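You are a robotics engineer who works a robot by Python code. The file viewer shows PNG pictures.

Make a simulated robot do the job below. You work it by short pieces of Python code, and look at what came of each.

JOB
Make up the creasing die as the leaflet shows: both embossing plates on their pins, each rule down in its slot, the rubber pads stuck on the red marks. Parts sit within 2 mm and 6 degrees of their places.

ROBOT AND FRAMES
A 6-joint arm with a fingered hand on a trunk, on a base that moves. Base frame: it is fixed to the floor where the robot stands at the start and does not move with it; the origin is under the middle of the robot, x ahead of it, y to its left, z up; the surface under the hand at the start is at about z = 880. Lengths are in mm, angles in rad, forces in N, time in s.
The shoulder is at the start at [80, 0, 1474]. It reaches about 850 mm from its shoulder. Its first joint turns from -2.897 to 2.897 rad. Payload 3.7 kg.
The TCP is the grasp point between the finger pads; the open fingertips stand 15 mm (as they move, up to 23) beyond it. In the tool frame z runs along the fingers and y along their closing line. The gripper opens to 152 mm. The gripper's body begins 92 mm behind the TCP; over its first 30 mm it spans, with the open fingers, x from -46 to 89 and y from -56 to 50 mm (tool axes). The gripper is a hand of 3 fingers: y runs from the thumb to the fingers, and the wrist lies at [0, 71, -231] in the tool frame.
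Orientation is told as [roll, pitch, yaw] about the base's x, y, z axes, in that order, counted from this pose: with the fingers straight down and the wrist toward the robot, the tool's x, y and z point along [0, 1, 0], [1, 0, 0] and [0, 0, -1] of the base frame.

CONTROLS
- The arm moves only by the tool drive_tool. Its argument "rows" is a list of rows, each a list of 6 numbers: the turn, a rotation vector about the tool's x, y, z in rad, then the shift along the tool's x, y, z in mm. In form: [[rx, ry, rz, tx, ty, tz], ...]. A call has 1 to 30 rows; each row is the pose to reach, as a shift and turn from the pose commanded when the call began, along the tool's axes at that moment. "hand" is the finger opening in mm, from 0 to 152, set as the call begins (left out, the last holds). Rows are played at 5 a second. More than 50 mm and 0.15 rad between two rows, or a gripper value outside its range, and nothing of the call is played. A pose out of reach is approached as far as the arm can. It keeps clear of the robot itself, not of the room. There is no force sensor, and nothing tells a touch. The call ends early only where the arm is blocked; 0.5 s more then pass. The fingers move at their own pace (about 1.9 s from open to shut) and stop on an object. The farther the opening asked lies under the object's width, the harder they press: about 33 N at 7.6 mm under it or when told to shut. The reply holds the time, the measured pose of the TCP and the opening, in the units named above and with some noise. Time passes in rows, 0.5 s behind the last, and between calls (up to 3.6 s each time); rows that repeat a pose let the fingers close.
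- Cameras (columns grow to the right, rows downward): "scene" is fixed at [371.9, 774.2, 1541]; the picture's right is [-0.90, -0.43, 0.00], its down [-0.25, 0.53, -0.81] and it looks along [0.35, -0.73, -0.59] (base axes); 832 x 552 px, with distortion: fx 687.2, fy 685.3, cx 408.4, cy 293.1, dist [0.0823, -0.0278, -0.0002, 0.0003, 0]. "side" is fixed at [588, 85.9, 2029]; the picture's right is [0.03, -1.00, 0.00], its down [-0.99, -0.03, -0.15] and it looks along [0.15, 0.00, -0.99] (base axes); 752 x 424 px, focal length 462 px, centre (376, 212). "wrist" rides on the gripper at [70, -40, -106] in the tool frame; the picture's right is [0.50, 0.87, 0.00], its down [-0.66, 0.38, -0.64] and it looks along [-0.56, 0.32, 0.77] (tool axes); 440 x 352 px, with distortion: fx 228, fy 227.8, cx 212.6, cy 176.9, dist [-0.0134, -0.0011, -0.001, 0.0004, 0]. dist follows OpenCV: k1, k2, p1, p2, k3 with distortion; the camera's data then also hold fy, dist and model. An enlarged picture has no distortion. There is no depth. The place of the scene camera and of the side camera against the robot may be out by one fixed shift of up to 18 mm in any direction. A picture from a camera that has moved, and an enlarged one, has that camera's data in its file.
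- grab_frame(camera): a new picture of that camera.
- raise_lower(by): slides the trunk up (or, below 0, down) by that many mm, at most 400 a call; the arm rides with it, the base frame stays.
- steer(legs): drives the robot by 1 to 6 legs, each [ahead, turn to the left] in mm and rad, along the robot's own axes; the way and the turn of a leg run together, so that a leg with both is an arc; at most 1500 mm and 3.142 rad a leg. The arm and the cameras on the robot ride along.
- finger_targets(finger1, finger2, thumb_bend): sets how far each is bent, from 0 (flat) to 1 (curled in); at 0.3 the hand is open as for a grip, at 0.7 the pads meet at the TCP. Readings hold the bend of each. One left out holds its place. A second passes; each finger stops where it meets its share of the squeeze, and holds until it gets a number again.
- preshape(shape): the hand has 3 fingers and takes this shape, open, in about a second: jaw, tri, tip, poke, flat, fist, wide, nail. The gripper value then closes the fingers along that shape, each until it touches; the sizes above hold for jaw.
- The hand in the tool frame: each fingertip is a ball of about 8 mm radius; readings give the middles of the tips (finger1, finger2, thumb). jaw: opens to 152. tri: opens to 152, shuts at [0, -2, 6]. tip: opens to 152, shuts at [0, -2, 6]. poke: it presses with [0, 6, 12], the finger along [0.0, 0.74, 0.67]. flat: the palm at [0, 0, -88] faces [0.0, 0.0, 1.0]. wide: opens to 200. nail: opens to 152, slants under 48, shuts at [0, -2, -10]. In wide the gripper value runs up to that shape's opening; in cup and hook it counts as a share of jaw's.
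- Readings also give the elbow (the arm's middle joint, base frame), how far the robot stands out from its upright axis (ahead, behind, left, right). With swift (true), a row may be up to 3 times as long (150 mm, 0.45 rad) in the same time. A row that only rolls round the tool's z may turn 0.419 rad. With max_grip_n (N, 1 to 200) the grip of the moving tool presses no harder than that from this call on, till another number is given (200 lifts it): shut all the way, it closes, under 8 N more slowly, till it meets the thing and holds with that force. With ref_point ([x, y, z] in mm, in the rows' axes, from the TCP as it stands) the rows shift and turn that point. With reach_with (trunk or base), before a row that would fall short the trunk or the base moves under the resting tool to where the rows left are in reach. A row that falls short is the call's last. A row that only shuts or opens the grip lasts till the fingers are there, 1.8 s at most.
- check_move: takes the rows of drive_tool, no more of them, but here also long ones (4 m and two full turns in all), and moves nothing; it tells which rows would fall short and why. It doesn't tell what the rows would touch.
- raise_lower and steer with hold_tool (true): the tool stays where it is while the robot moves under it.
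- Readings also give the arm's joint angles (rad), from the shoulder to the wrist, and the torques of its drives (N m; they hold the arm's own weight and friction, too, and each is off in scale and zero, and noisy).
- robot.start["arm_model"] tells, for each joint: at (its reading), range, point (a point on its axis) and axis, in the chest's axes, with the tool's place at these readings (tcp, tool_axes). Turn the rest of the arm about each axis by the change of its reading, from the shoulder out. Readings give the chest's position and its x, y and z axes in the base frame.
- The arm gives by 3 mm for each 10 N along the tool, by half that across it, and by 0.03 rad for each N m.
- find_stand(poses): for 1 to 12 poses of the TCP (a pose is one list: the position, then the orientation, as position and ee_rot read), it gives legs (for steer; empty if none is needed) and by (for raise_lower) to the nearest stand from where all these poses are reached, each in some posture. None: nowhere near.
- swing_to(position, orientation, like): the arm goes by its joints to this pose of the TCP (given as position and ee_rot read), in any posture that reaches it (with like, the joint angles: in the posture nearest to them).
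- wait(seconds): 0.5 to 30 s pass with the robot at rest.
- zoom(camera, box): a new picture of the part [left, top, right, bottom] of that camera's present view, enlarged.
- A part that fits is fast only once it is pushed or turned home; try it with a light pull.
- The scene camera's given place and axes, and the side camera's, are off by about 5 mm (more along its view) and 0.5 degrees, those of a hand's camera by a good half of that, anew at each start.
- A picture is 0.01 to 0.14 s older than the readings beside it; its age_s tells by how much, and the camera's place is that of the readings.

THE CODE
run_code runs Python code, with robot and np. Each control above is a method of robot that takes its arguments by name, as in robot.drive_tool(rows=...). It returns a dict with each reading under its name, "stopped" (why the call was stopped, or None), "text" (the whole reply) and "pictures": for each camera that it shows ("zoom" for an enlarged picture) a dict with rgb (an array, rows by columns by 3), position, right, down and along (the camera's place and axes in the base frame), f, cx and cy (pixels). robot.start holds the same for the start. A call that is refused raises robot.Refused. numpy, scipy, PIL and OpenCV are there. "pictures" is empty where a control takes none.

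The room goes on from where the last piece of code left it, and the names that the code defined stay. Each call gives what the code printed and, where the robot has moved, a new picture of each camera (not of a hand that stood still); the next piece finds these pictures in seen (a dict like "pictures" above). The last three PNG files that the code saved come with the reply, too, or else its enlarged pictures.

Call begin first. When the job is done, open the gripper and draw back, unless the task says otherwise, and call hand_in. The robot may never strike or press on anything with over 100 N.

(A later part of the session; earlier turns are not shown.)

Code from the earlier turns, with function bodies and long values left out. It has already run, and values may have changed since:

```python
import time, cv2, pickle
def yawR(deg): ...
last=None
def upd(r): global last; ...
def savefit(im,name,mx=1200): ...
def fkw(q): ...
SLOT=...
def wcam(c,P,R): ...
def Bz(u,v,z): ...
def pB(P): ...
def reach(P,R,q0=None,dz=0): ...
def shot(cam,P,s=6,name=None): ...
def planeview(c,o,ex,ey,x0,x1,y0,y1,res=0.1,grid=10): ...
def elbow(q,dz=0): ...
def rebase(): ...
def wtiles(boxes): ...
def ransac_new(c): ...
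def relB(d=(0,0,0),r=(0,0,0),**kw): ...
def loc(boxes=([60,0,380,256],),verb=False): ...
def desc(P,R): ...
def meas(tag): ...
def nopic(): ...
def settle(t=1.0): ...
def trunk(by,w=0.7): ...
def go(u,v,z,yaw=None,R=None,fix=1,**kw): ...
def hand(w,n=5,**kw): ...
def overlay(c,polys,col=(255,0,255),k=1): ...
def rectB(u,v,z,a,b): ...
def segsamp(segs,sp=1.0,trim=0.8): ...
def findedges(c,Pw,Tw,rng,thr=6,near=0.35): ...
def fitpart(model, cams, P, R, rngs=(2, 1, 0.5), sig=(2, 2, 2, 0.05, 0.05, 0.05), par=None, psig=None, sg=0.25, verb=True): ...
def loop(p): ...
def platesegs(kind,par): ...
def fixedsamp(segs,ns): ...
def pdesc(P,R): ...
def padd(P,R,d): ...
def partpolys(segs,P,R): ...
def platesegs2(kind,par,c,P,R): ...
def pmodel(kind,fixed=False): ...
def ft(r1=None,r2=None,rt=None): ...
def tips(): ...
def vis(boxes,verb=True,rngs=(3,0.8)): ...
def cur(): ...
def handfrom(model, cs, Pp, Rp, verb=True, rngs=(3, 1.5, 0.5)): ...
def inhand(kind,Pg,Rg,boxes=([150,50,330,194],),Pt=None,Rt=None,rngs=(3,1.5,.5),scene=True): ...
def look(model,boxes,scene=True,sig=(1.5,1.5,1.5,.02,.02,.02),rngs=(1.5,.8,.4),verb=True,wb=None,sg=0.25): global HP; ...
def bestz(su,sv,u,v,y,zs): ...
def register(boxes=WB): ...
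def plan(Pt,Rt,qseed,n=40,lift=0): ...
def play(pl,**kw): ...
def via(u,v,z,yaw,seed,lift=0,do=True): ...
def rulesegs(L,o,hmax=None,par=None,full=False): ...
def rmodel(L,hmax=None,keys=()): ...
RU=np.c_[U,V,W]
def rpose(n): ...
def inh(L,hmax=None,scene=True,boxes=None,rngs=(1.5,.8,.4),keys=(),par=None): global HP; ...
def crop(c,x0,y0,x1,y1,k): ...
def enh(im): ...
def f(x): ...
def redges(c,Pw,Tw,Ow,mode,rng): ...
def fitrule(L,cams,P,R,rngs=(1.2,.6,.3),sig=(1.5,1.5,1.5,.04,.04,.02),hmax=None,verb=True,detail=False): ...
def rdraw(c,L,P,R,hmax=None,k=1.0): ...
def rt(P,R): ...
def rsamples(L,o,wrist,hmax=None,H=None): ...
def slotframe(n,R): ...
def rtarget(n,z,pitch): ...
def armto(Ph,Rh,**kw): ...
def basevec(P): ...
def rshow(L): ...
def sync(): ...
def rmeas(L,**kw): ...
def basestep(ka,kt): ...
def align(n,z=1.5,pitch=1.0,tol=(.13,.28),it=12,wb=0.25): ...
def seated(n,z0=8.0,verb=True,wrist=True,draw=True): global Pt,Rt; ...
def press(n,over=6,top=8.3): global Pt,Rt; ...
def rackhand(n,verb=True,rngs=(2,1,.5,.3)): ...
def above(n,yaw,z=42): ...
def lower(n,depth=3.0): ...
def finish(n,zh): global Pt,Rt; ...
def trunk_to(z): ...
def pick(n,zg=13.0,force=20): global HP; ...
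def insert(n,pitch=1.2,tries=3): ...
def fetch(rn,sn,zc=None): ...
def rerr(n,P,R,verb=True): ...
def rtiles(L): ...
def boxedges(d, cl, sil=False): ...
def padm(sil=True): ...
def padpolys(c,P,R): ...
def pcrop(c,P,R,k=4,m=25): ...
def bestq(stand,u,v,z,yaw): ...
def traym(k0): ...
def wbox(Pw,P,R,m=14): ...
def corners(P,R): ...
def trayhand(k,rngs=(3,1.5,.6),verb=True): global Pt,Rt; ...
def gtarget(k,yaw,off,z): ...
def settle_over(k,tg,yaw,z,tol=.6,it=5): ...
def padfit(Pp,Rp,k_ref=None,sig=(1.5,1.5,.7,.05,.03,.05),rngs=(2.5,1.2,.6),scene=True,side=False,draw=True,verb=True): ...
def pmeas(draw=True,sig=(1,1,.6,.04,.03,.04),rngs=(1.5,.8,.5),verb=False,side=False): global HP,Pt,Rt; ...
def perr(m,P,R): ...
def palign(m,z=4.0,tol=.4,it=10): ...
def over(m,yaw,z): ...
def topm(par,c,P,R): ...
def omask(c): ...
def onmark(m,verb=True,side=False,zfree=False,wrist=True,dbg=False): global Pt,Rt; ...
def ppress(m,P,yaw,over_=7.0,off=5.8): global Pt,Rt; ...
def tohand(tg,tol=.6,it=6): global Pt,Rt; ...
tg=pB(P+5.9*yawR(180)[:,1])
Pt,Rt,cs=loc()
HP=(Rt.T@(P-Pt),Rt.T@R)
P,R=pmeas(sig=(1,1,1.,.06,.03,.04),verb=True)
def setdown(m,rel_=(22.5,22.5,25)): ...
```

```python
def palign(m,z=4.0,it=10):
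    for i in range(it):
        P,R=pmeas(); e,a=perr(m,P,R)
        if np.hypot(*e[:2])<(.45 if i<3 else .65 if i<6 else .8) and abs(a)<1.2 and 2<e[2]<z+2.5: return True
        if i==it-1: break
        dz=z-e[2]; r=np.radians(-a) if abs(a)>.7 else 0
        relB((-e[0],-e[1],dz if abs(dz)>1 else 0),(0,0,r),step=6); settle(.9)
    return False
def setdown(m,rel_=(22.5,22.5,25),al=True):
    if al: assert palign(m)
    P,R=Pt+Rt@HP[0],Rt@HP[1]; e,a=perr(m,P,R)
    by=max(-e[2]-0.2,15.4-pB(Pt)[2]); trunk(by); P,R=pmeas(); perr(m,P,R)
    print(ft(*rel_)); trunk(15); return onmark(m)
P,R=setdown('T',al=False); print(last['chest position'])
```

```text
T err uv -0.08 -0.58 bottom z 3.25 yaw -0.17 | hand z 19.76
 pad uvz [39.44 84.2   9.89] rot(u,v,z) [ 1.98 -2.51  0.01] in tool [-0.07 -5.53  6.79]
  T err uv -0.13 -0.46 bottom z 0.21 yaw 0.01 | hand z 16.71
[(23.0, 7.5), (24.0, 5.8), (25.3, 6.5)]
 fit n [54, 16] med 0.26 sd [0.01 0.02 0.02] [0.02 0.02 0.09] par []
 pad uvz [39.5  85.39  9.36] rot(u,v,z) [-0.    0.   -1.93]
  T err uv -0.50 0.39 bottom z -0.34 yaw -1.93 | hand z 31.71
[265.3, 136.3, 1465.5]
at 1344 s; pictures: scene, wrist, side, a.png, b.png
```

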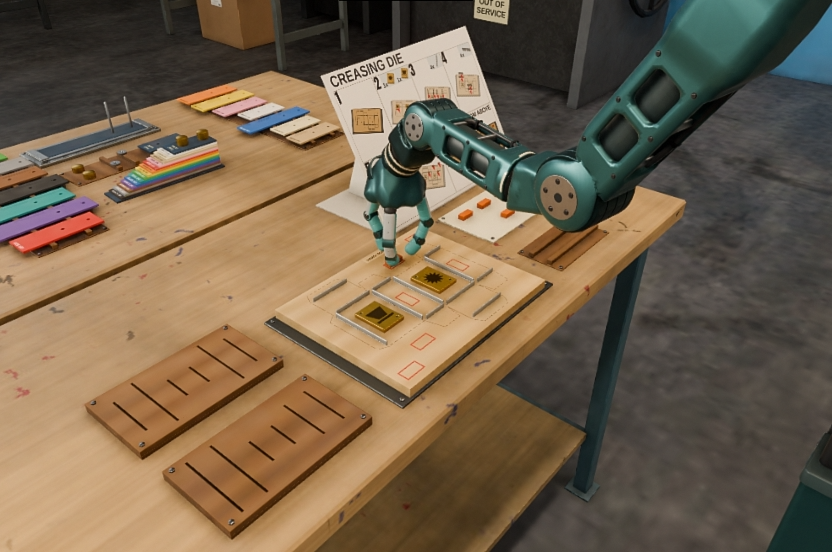

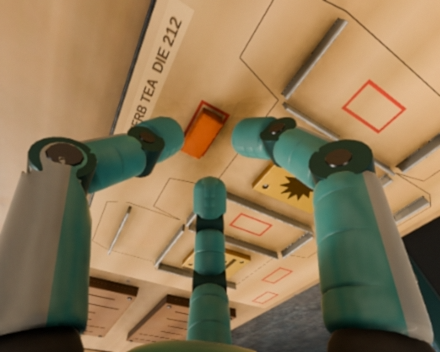

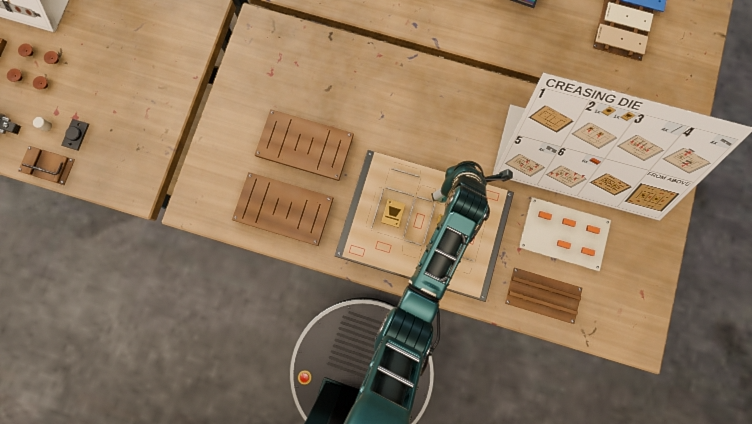

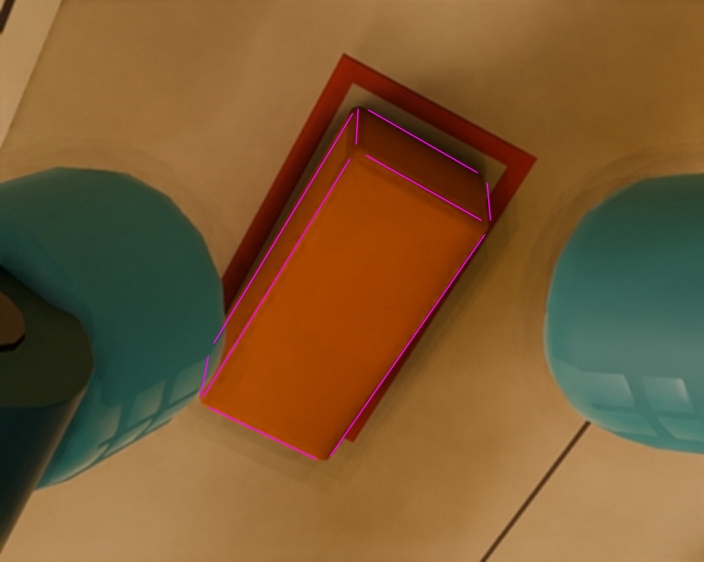

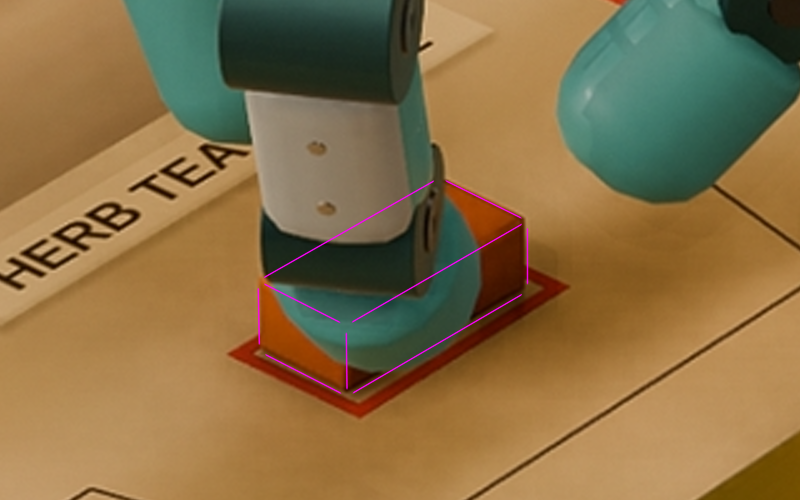

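```python
def jz():
    q=np.array(last['joint angles']); out=[]
    for j in (1,3):
        d=np.zeros(7); d[j]=1e-4; out.append((fkw(q+d)[0][2]-fkw(q-d)[0][2])/2e-4/1000)
    return np.array(out)
def torq(n=3):
    t=[]
    for i in range(n): upd(robot.wait(seconds=.5)); t.append(last['joint torques'])
    return np.mean(t,0)[[1,3]]
hand(0,n=8,max_grip_n=7); tg=pB(P-5.8*yawR(180)[:,1]); tg[2]=30; print(tohand(tg,.8))
zc=pB(Pt)[2]; t0=torq(); J=jz(); print(desc(Pt,Rt),t0,J,last['chest position'][2])
for i in range(8):
    r=relB((0,0,-2),step=3); zc-=2; settle(.5); t=torq(2); Pt,Rt,cs=loc(); F=-(t-t0)/J
    print('cmd %.1f'%zc,desc(Pt,Rt),'F',np.round(F,1),r.get('stopped'),last['chest position'][2],tips())
    if np.abs(F).mean()>28 or r.get('stopped'): break
shot('scene',P,name='c.png')
```

```text
True
uvz [40.03 91.17 29.64] yaw 179.41 tilt [ 0.15 -0.22] [9.9367 5.5267] [0.5156 0.333 ] 1465.5
cmd 27.6 uvz [40.05 91.18 27.53] yaw 179.41 tilt [ 0.15 -0.24] F [-0.7  0.4] None 1465.5 [(6.5, 6.9), (7.5, 5.8), (6.8, 6.1)]
cmd 25.6 uvz [40.86 91.85 25.48] yaw 179.40 tilt [ 0.12 -0.25] F [ 0.5 -0.7] None 1465.5 [(6.5, 6.9), (7.5, 5.8), (6.8, 6.1)]
cmd 23.6 uvz [41.01 91.79 25.15] yaw 179.41 tilt [ 0.17 -0.26] F [2.3 1.6] None 1465.5 [(6.5, 7.3), (7.5, 5.8), (6.8, 6.1)]
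cmd 21.6 uvz [41.23 91.71 24.91] yaw 179.40 tilt [ 0.21 -0.17] F [4.6 3.4] None 1466.0 [(7.0, 6.2), (7.5, 5.8), (6.8, 6.1)]
cmd 19.6 uvz [41.37 91.57 24.72] yaw 179.39 tilt [ 0.28 -0.  ] F [7.4 7.2] None 1465.5 [(7.0, 6.2), (7.5, 5.8), (6.8, 6.1)]
cmd 17.6 uvz [41.3  91.67 24.54] yaw 179.38 tilt [ 0.33 -0.01] F [8.3 9.7] None 1466.4 [(7.0, 6.2), (7.5, 5.8), (6.8, 6.1)]
cmd 15.6 uvz [41.39 91.61 24.42] yaw 179.37 tilt [0.28 0.11] F [11.3 12.3] None 1466.4 [(7.0, 6.2), (7.5, 5.8), (6.8, 6.1)]
cmd 13.6 uvz [41.32 91.67 24.27] yaw 179.38 tilt [0.34 0.07] F [14.  14.7] None 1465.2 [(7.0, 6.2), (7.5, 5.8), (6.8, 6.1)]
at 1366 s; pictures: scene, wrist, side, c.png
```

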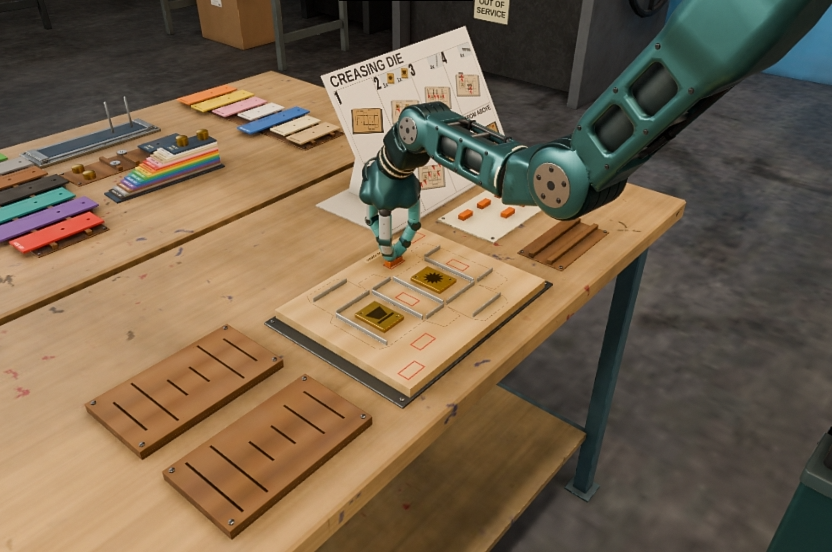

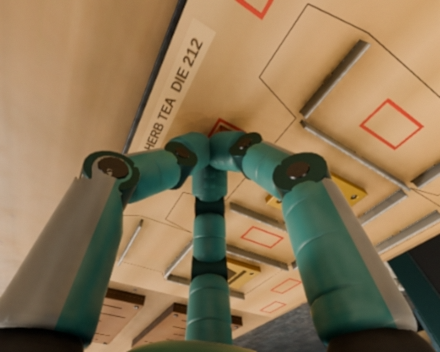

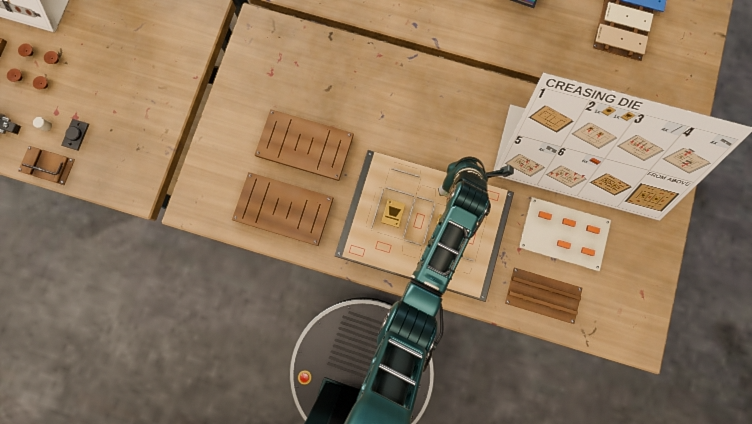

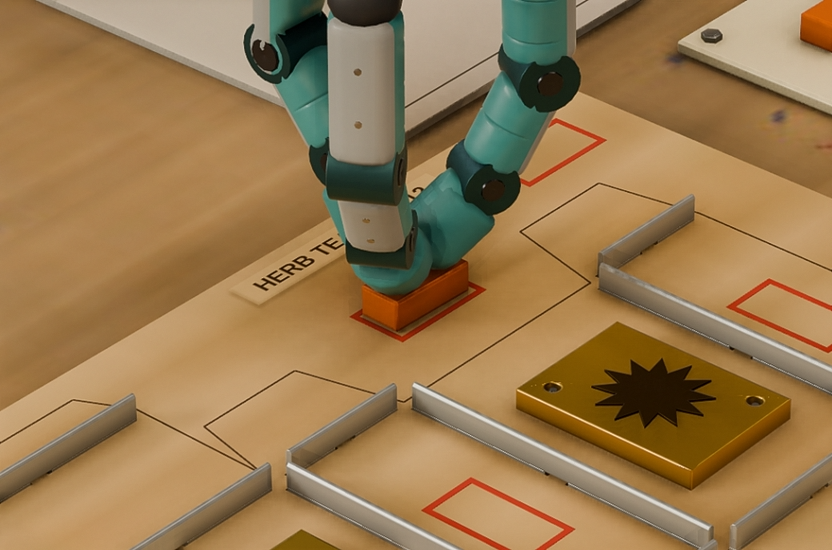

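```python
for i in range(3):
    r=relB((0,0,-3),step=3); zc-=3; settle(.5); t=torq(2); Pt,Rt,cs=loc(); F=-(t-t0)/J
    print('cmd %.1f'%zc,desc(Pt,Rt),'F',np.round(F,1),r.get('stopped'),last['chest position'][2],tips())
    if np.abs(F).mean()>25 or r.get('stopped'): break
settle(1.5)
relB((0,0,32-zc),step=5); settle(.8); hand(32,n=4); Pt,Rt,cs=loc(); print(desc(Pt,Rt)); P,R=onmark('T')
```

```text
cmd 10.6 uvz [41.33 91.68 24.12] yaw 179.38 tilt [0.35 0.11] F [17.2 16.4] None 1465.9 [(7.0, 6.2), (7.5, 5.8), (6.8, 6.1)]
cmd 7.6 uvz [41.36 91.68 23.91] yaw 179.37 tilt [0.35 0.2 ] F [19.1 20.3] None 1465.9 [(7.0, 6.2), (7.5, 5.8), (6.8, 6.1)]
cmd 4.6 uvz [41.39 91.67 23.68] yaw 179.35 tilt [0.35 0.32] F [22.3 25.1] None 1465.1 [(6.9, 5.0), (7.9, 4.9), (6.8, 6.1)]
uvz [38.65 91.86 31.89] yaw 179.41 tilt [ 0.14 -0.27]
 fit n [43, 28] med 0.33 sd [0.02 0.02 0.02] [0.02 0.02 0.13] par []
 pad uvz [39.56 85.47  9.45] rot(u,v,z) [-0.   -0.   -1.44]
  T err uv -0.44 0.47 bottom z -0.25 yaw -1.44 | hand z 31.90
at 1378 s; pictures: scene, wrist, side, a.png, b.png
```

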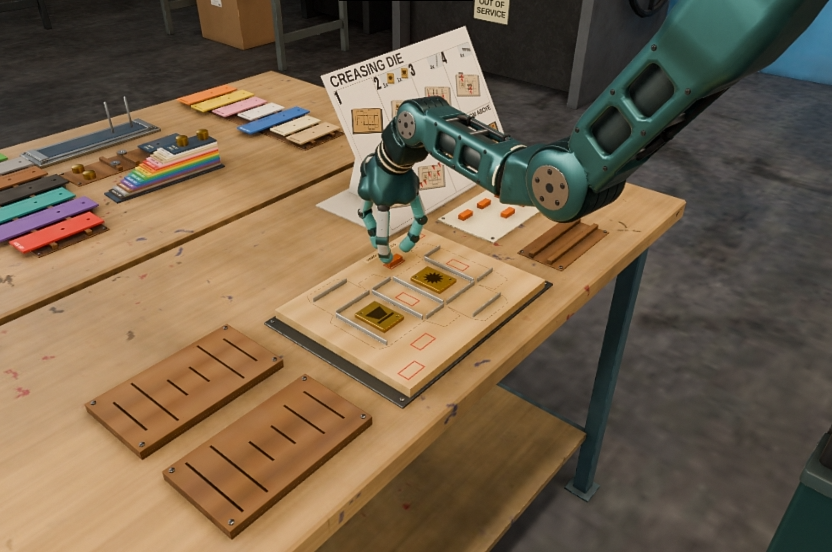

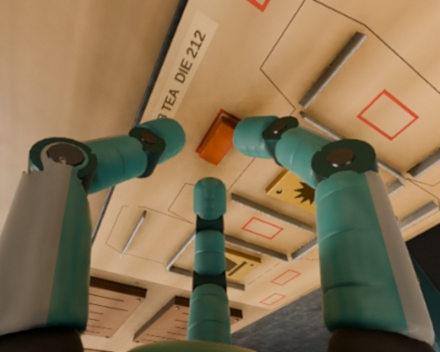

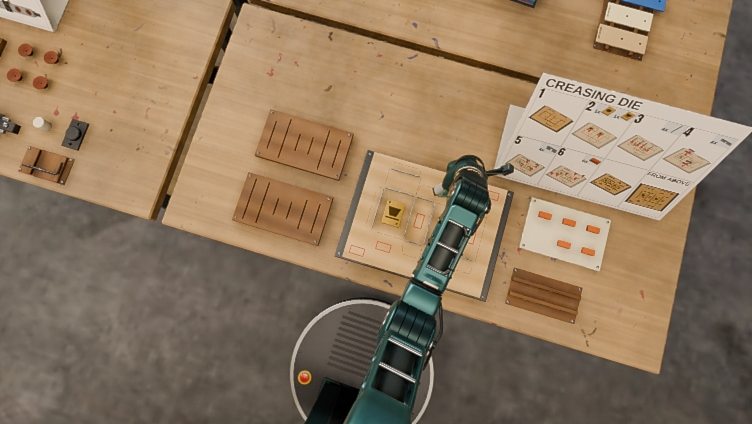

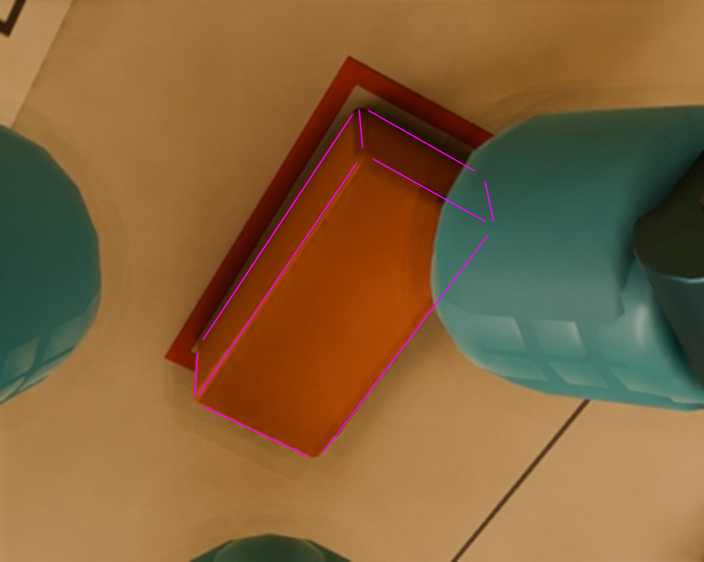

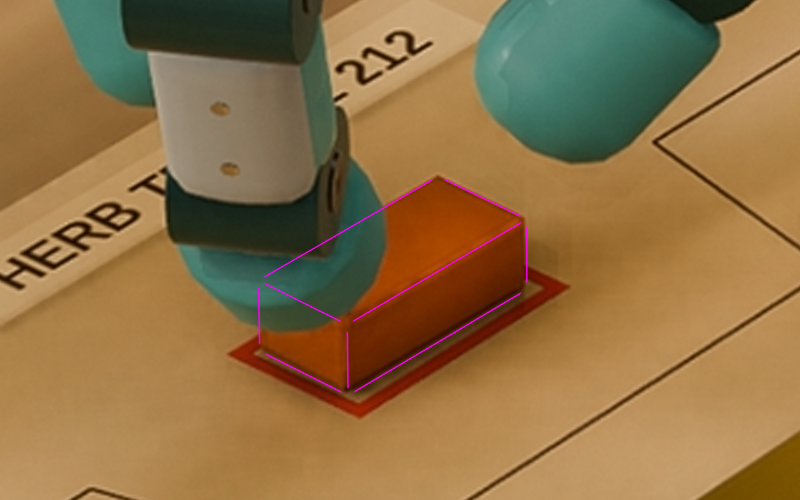

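```python
tg=pB(P+5.8*yawR(180)[:,1]); tg[2]=30; print(tohand(tg,.55,8)); trunk(16.0-pB(Pt)[2]); Pt,Rt,cs=loc(); print(desc(Pt,Rt),Rt.T@(P-Pt))
print(ft(16.5,16.5,19.5)); print(ft(14,14,17.5))
HP=(Rt.T@(P-Pt),Rt.T@R); c1=wtiles([[160,90,260,170]])[0]['rgb']; s1=shot('scene',P)['rgb']; t0=torq(2)
trunk(3); print(tips(),-(torq(2)-t0)/J); c2=wtiles([[160,90,260,170]])[0]['rgb']; s2=shot('scene',P)['rgb']
Pt,Rt,cs=loc(); print(desc(Pt,Rt))
savefit(np.hstack([c1,c2]),'a.png'); savefit(cv2.resize(np.hstack([s1[200:380,320:520],s2[200:380,320:520]]),None,fx=3,fy=3,interpolation=cv2.INTER_CUBIC),'b.png')
```

```text
True
uvz [39.71 79.62 15.62] yaw 179.42 tilt [ 0.17 -0.24] [-0.2327 -5.8716  6.1508]
[(18.4, 6.8), (17.4, 5.9), (21.1, 6.1)]
[(17.4, 6.5), (16.2, 5.3), (17.9, 6.0)]
[(17.4, 6.5), (16.2, 5.3), (17.9, 6.0)] [-1.1637 -1.1112]
uvz [39.72 79.59 19.09] yaw 179.41 tilt [ 0.14 -0.24]
at 1391 s; pictures: scene, wrist, side, a.png, b.png
```

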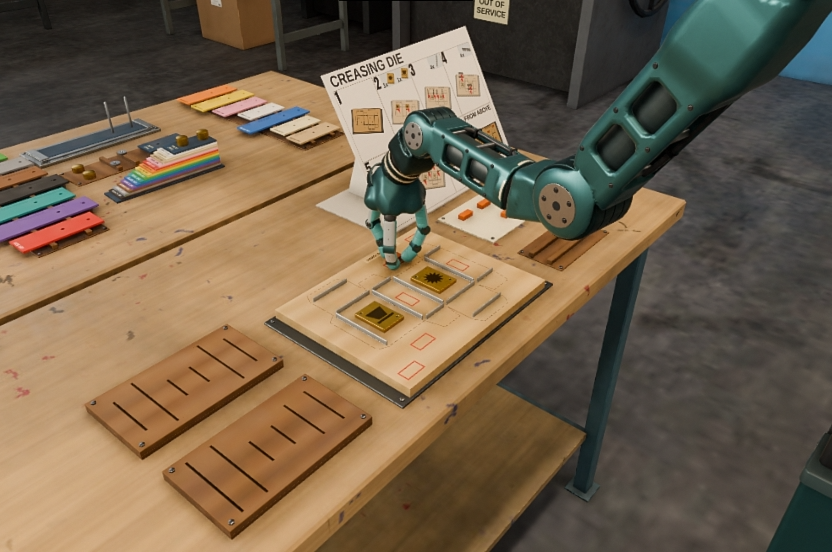

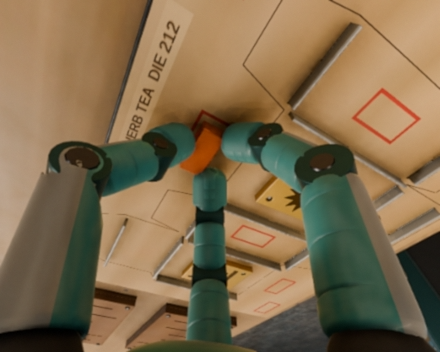

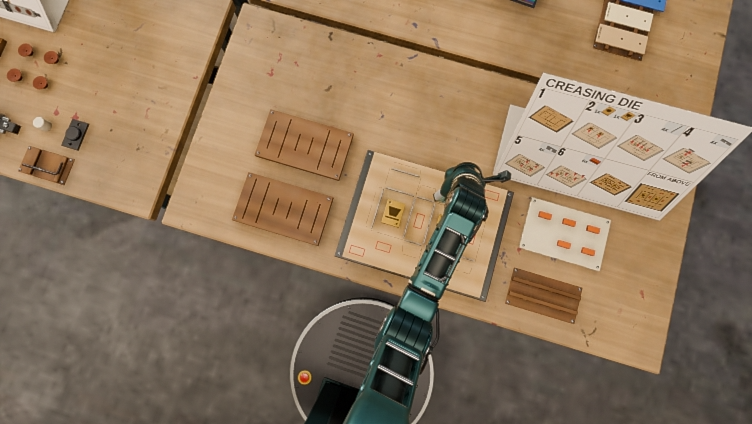

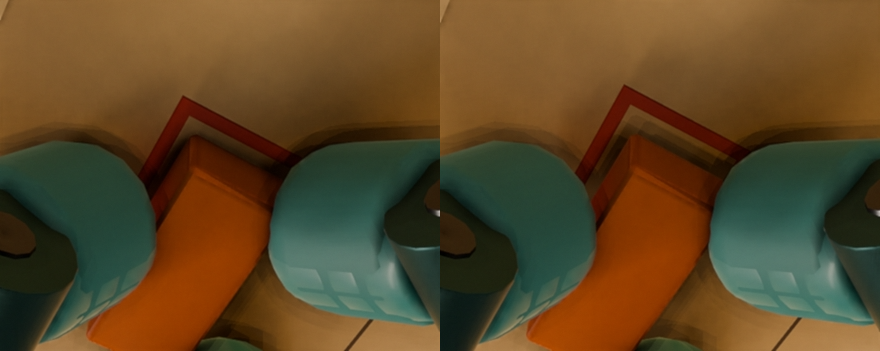

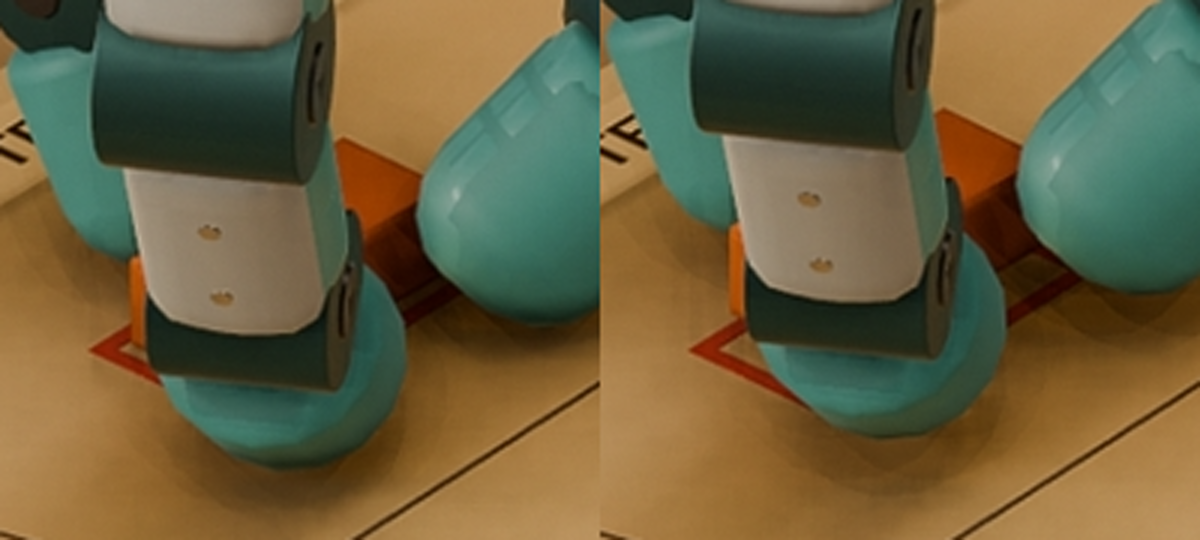

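```python
def fpress(P,yaw,F=20,off=5.8,hold=1.5,top=10.0,R=None,z=None):
    global Pt,Rt
    hand(0,n=8,max_grip_n=7); R=yawR(yaw) if R is None else R; tg=pB(P-off*R[:,1]); tg[2]=top+20; tohand(tg,.8)
    zc=pB(Pt)[2]; t0=torq(2); J=jz(); d=zc-(top+15.3)+F*.6; tot=0
    for i in range(4):
        r=relB((0,0,-d),step=3); tot+=d; settle(.5); Fm=float(np.mean(-(torq(2)-t0)/J)); Pt,Rt,cs=loc(); over_=tot-(zc-pB(Pt)[2])
        print('  press over %.1f F %.1f'%(over_,Fm),desc(Pt,Rt),r.get('stopped'))
        if Fm>F*.9 or over_>22 or r.get('stopped'): break
        d=min((F-Fm)/1.25,7,23-over_)
    settle(hold); relB((0,0,tot+2),step=5); settle(.8); return Fm
P,R=setdown('T'); fpress(P,180,F=20); hand(32,n=4); P,R=onmark('T')
```

```text
pad uvz [39.48 85.05 12.94] rot(u,v,z) [ 0.75  0.4  -0.91] in tool [-0.32 -5.47  6.12]
  T err uv -0.59 0.17 bottom z 3.24 yaw -0.91 | hand z 19.08
 pad uvz [40.04 84.39 12.75] rot(u,v,z) [-0.03  0.29 -0.31] in tool [-0.36 -5.58  6.19]
  T err uv -0.01 -0.61 bottom z 3.05 yaw -0.31 | hand z 18.97
 pad uvz [40.21 85.84 12.72] rot(u,v,z) [ 0.15  0.43 -0.35] in tool [-0.31 -5.57  6.14]
  T err uv 0.14 0.87 bottom z 3.02 yaw -0.35 | hand z 18.88
 pad uvz [39.41 85.17 12.55] rot(u,v,z) [-0.1   0.22 -0.25] in tool [-0.37 -5.57  6.19]
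  T err uv -0.63 0.16 bottom z 2.85 yaw -0.25 | hand z 18.76
 pad uvz [40.44 84.27 14.14] rot(u,v,z) [-0.55  0.34 -0.15] in tool [-0.31 -5.63  6.12]
  T err uv 0.39 -0.83 bottom z 4.44 yaw -0.15 | hand z 20.29
 pad uvz [40.55 85.72 14.03] rot(u,v,z) [-0.44  0.26 -0.21] in tool [-0.33 -5.63  6.16]
  T err uv 0.51 0.65 bottom z 4.33 yaw -0.21 | hand z 20.21
 pad uvz [39.81 84.99 13.96] rot(u,v,z) [-0.05  0.39 -0.31] in tool [-0.3  -5.57  6.14]
  T err uv -0.26 -0.02 bottom z 4.26 yaw -0.31 | hand z 20.12
  T err uv -0.26 -0.02 bottom z 4.26 yaw -0.31 | hand z 20.12
 pad uvz [39.54 84.97  9.52] rot(u,v,z) [ 1.66 -2.3  -0.94] in tool [-0.46 -5.37  6.37]
  T err uv -0.06 0.25 bottom z -0.16 yaw -0.94 | hand z 15.91
[(22.3, 5.5), (23.2, 6.7), (26.5, 6.2)]
 fit n [54, 16] med 0.24 sd [0.01 0.02 0.02] [0.02 0.02 0.09] par []
 pad uvz [39.91 85.72  9.35] rot(u,v,z) [-0.    0.   -1.83]
  T err uv -0.09 0.72 bottom z -0.35 yaw -1.83 | hand z 30.68
  press over 12.3 F 15.0 uvz [40.04 91.65 25.61] yaw 179.86 tilt [0.05 0.23] None
  press over 16.1 F 18.0 uvz [40.02 91.7  25.43] yaw 179.86 tilt [0.12 0.19] None
 fit n [43, 27] med 0.33 sd [0.02 0.02 0.02] [0.02 0.02 0.14] par []
 pad uvz [39.94 85.64  9.43] rot(u,v,z) [-0.    0.   -0.48]
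  T err uv -0.07 0.64 bottom z -0.27 yaw -0.48 | hand z 32.02
at 1421 s; pictures: scene, wrist, side, a.png, b.png
```

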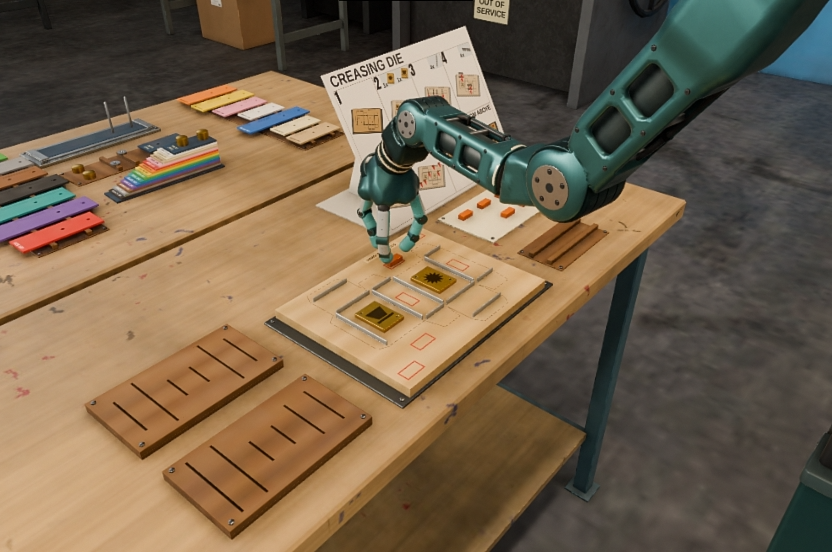

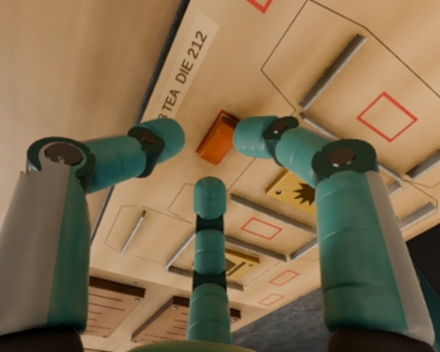

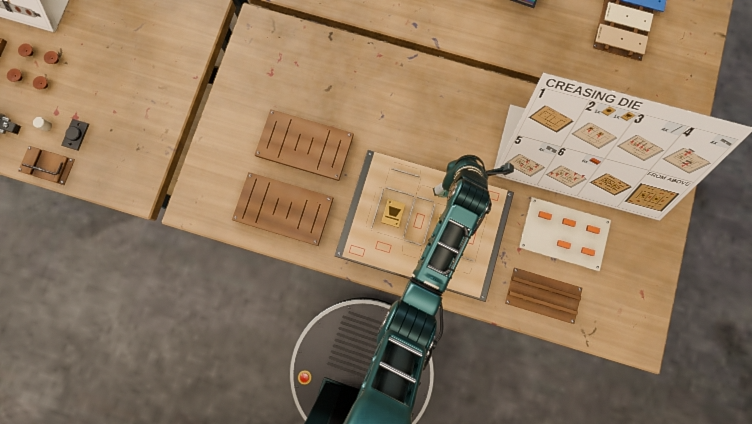

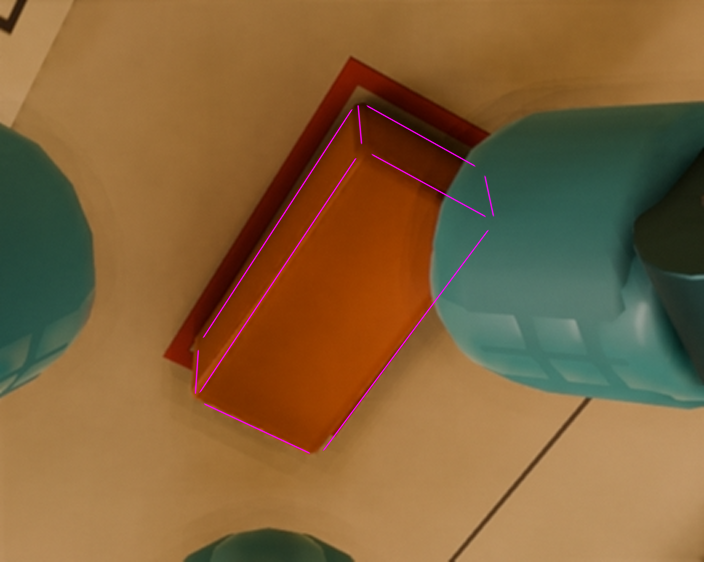

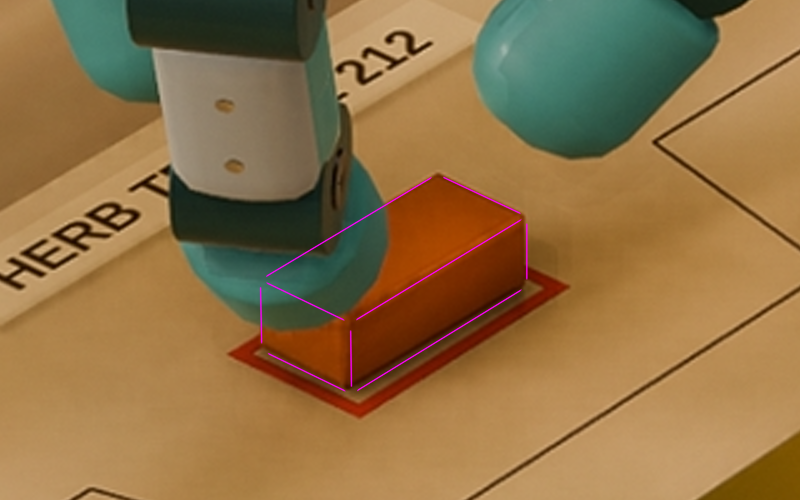

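```python
tg=pB(P+6.5*yawR(180)[:,1]); tg[2]=30; print(tohand(tg,.7,8)); trunk(16.3-pB(Pt)[2]); P,R=onmark('T',verb=False); y0=(Rt.T@(P-Pt))[1]; v0=pB(P)[1]; print('touch at',15-y0,tips())
ims=[wtiles([[160,100,260,180]])[0]['rgb']]
for r_ in np.arange(15-y0+.5,15-y0-3.1,-.6):
    t=ft(None,None,r_); P,R=onmark('T',verb=False); print('cmd %.1f'%r_,t,'moved %.2f'%(pB(P)[1]-v0))
    if pB(P)[1]-v0<-.45: break
ims.append(wtiles([[160,100,260,180]])[0]['rgb']); savefit(np.hstack(ims),'c.png')
```

```text
True
 pad uvz [40.   85.72  9.49] rot(u,v,z) [-0.   0.  -1.7]
  T err uv -0.00 0.72 bottom z -0.21 yaw -1.70 | hand z 16.65
touch at 21.908939693022887 [(24.9, 5.0), (23.5, 6.3), (24.7, 6.3)]
 pad uvz [40.   85.71  9.48] rot(u,v,z) [-0.    0.   -1.75]
  T err uv -0.00 0.71 bottom z -0.22 yaw -1.75 | hand z 16.70
cmd 22.4 [(24.9, 5.0), (23.5, 6.3), (23.0, 6.5)] moved -0.01
 pad uvz [39.98 85.73  9.49] rot(u,v,z) [-0.    0.   -1.75]
  T err uv -0.02 0.73 bottom z -0.21 yaw -1.75 | hand z 16.70
cmd 21.8 [(24.9, 5.0), (23.5, 6.3), (23.0, 6.5)] moved 0.01
 pad uvz [39.99 85.69  9.47] rot(u,v,z) [-0.    0.   -1.67]
  T err uv -0.01 0.69 bottom z -0.23 yaw -1.67 | hand z 16.71
cmd 21.2 [(24.9, 5.0), (23.5, 6.3), (21.6, 5.7)] moved -0.03
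 pad uvz [39.99 85.69  9.47] rot(u,v,z) [-0.    0.   -1.64]
  T err uv -0.01 0.69 bottom z -0.23 yaw -1.64 | hand z 16.70
cmd 20.6 [(24.9, 5.0), (23.5, 6.3), (21.6, 5.7)] moved -0.03
 pad uvz [39.98 85.7   9.49] rot(u,v,z) [-0.    0.   -1.65]
  T err uv -0.02 0.70 bottom z -0.21 yaw -1.65 | hand z 16.71
cmd 20.0 [(24.9, 5.0), (23.5, 6.3), (21.6, 5.7)] moved -0.02
 pad uvz [39.8  85.01  9.47] rot(u,v,z) [-0.    0.   -2.58]
  T err uv -0.20 0.01 bottom z -0.23 yaw -2.58 | hand z 16.68
cmd 19.4 [(24.9, 5.0), (23.5, 6.3), (19.3, 5.7)] moved -0.71
at 1435 s; pictures: scene, wrist, side, a.png, b.png, c.png
```

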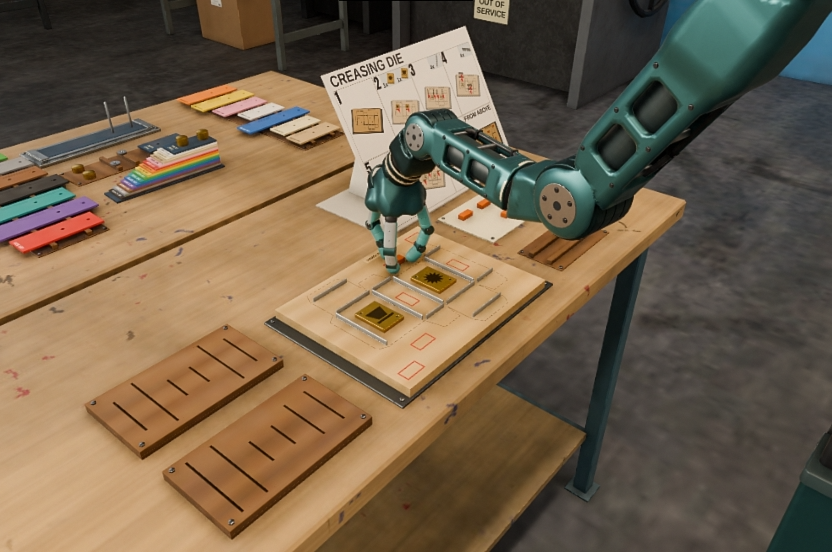

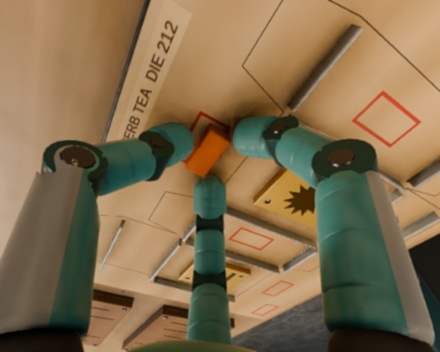

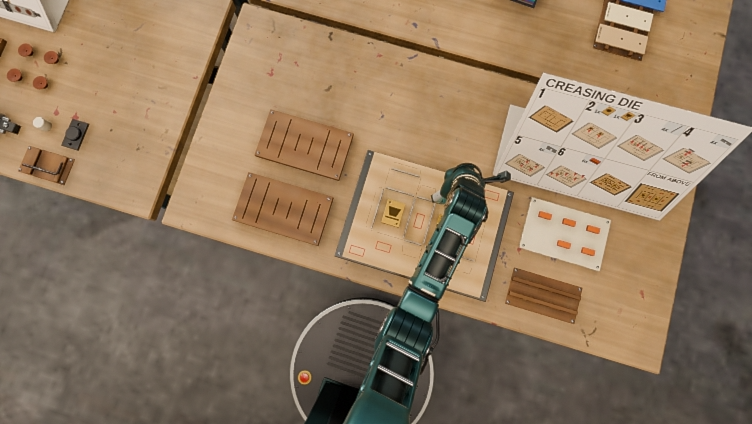

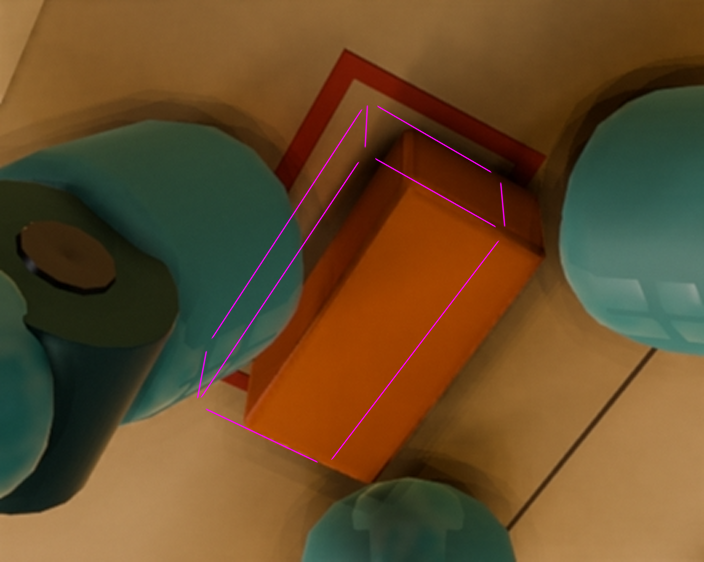

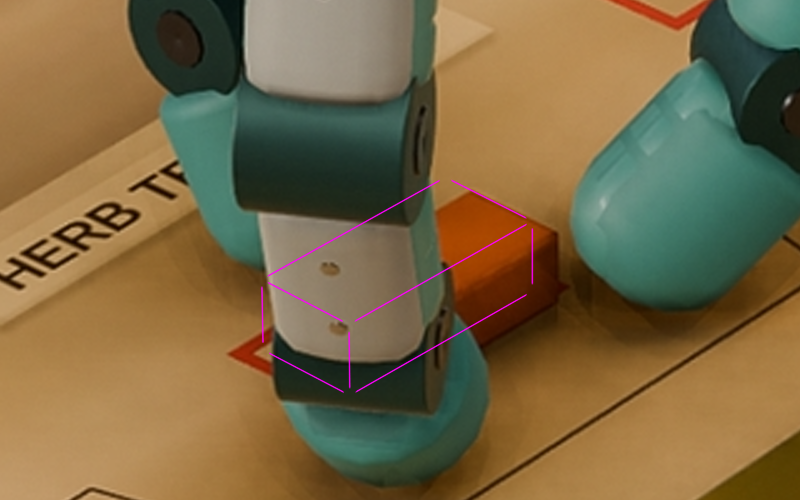

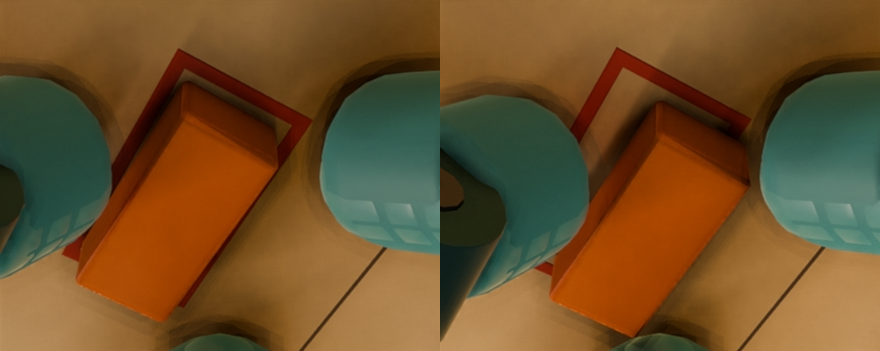

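```python
hand(40,n=4); relB((0,0,25),step=8); settle(.6)
_P=Bz(40,81,9.7); cams=[omask(shot('scene',_P))]; Pt,Rt,cs=loc(); cams.append(omask(wcam(wtiles([wbox(corners(_P,RU),Pt,Rt)])[0],Pt,Rt)))
PT_,RT_,_,_=fitpart(topm,cams,_P,RU,rngs=(2.5,1,.5),sig=(2,2,.02,.0003,.0003,.1)); print(pdesc(PT_,RT_))
print(SLOT['M4'], reach(Bz(40,-109,16),yawR(180)))
hand(18,n=3); go(40,-108.8,40,180); tohand((40,-108.8,28),.5,8); trunk(16.0-pB(Pt)[2]); Pr,Rr=seated('M4'); print(desc(Pt,Rt),Rt.T@(Pr-Pt),tips())
```

```text
fit n [20, 54] med 0.33 sd [0.01 0.02 0.02] [0.02 0.02 0.09] par []
uvz [39.62 80.31  9.35] rot(u,v,z) [-0.   -0.   -1.78]
(40, -105, 'u', 72) (array([ 0.273 , -0.1336,  0.    ,  1.9745,  0.2094, -1.1736,  2.8249]), True, np.float64(0.18))
 seated M4 [  40.02 -105.2     8.26] ends 8.40 8.13 good 154 [154, 153, 153]
uvz [  40.12 -108.65   16.32] yaw 179.91 tilt [0.16 0.07] [-0.1258 -3.4453  8.0625] [(17.7, 6.0), (17.5, 6.2), (17.5, 5.8)]
at 1449 s; pictures: scene, wrist, side, a.png, b.png
```

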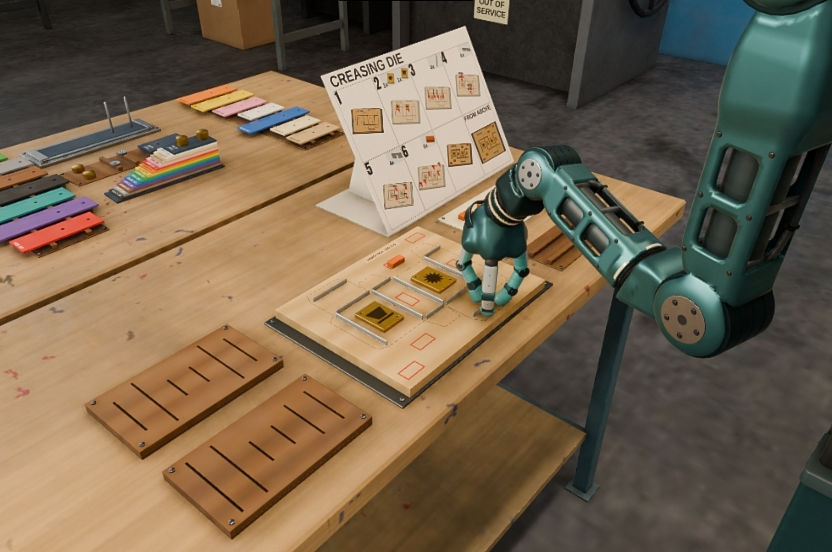

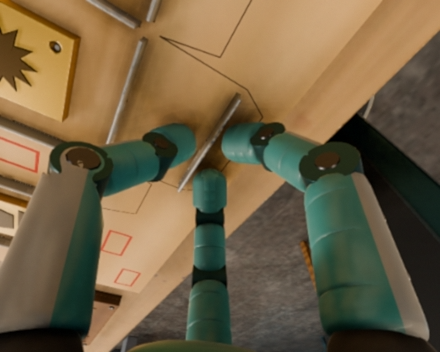

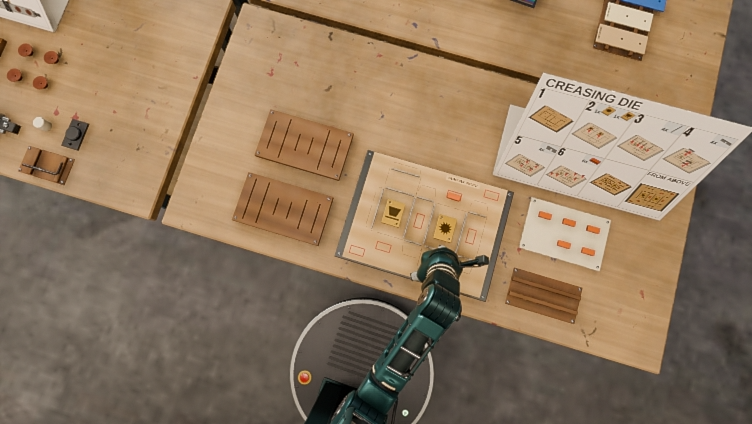

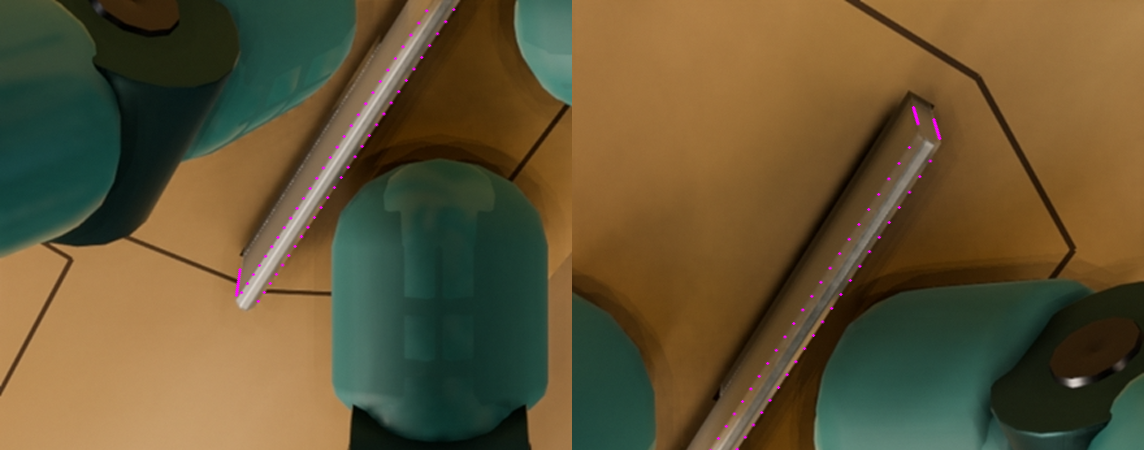

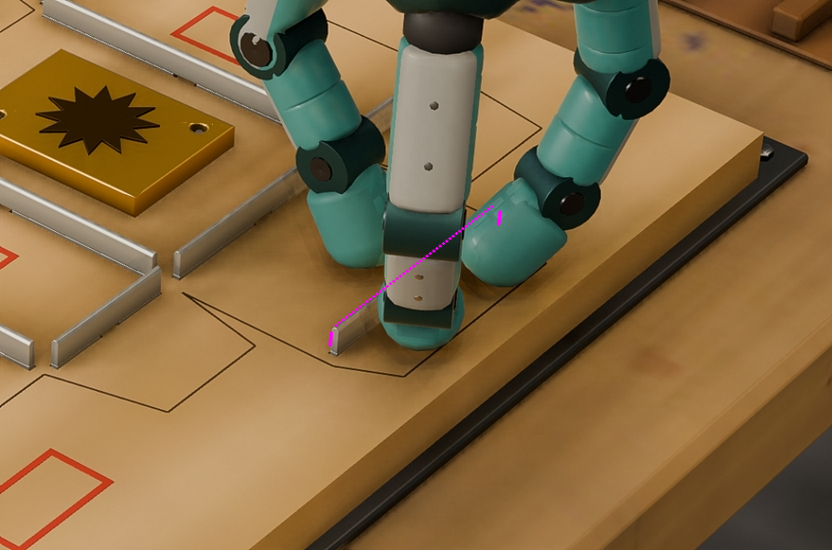

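```python
trunk(-1.0); print(ft(11,11,12.5)); print(ft(7.5,7.5,9.3))
Pr,Rr=seated('M4',draw=False); z0=pB(Pt)[2]; c0=last['chest position'][2]; t0=torq(3); J=jz(); print(desc(Pt,Rt))
i0=wtiles([[195,75,285,147]])[0]['rgb']
for k in range(2):
    trunk(1.5); Pr,Rr=seated('M4',z0=8.5+k,draw=(k==1)); print('hand rose %.2f'%(pB(Pt)[2]-z0),-(torq(3)-t0)/J,tips())
savefit(np.hstack([i0,wtiles([[195,75,285,147]])[0]['rgb']]),'c.png')
```

```text
[(12.3, 6.6), (12.6, 5.3), (13.8, 5.5)]
[(7.9, 6.3), (8.4, 7.2), (9.8, 6.4)]
 seated M4 [  39.78 -105.23    8.44] ends 8.38 8.51 good 94 [91, 94, 93]
uvz [  40.14 -108.88   15.93] yaw 179.92 tilt [0.22 0.22]
 seated M4 [  39.92 -105.14    8.1 ] ends 8.52 7.69 good 115 [114, 115, 113]
hand rose 0.98 [-1.9014 -1.0562] [(8.7, 6.1), (8.9, 5.9), (11.4, 6.7)]
 seated M4 [  39.8  -105.54    8.45] ends 8.37 8.53 good 99 [93, 99, 99]
hand rose 2.08 [-1.4208 -0.5789] [(8.7, 6.1), (8.3, 5.8), (9.5, 6.3)]
at 1461 s; pictures: scene, wrist, side, a.png, b.png, c.png
```

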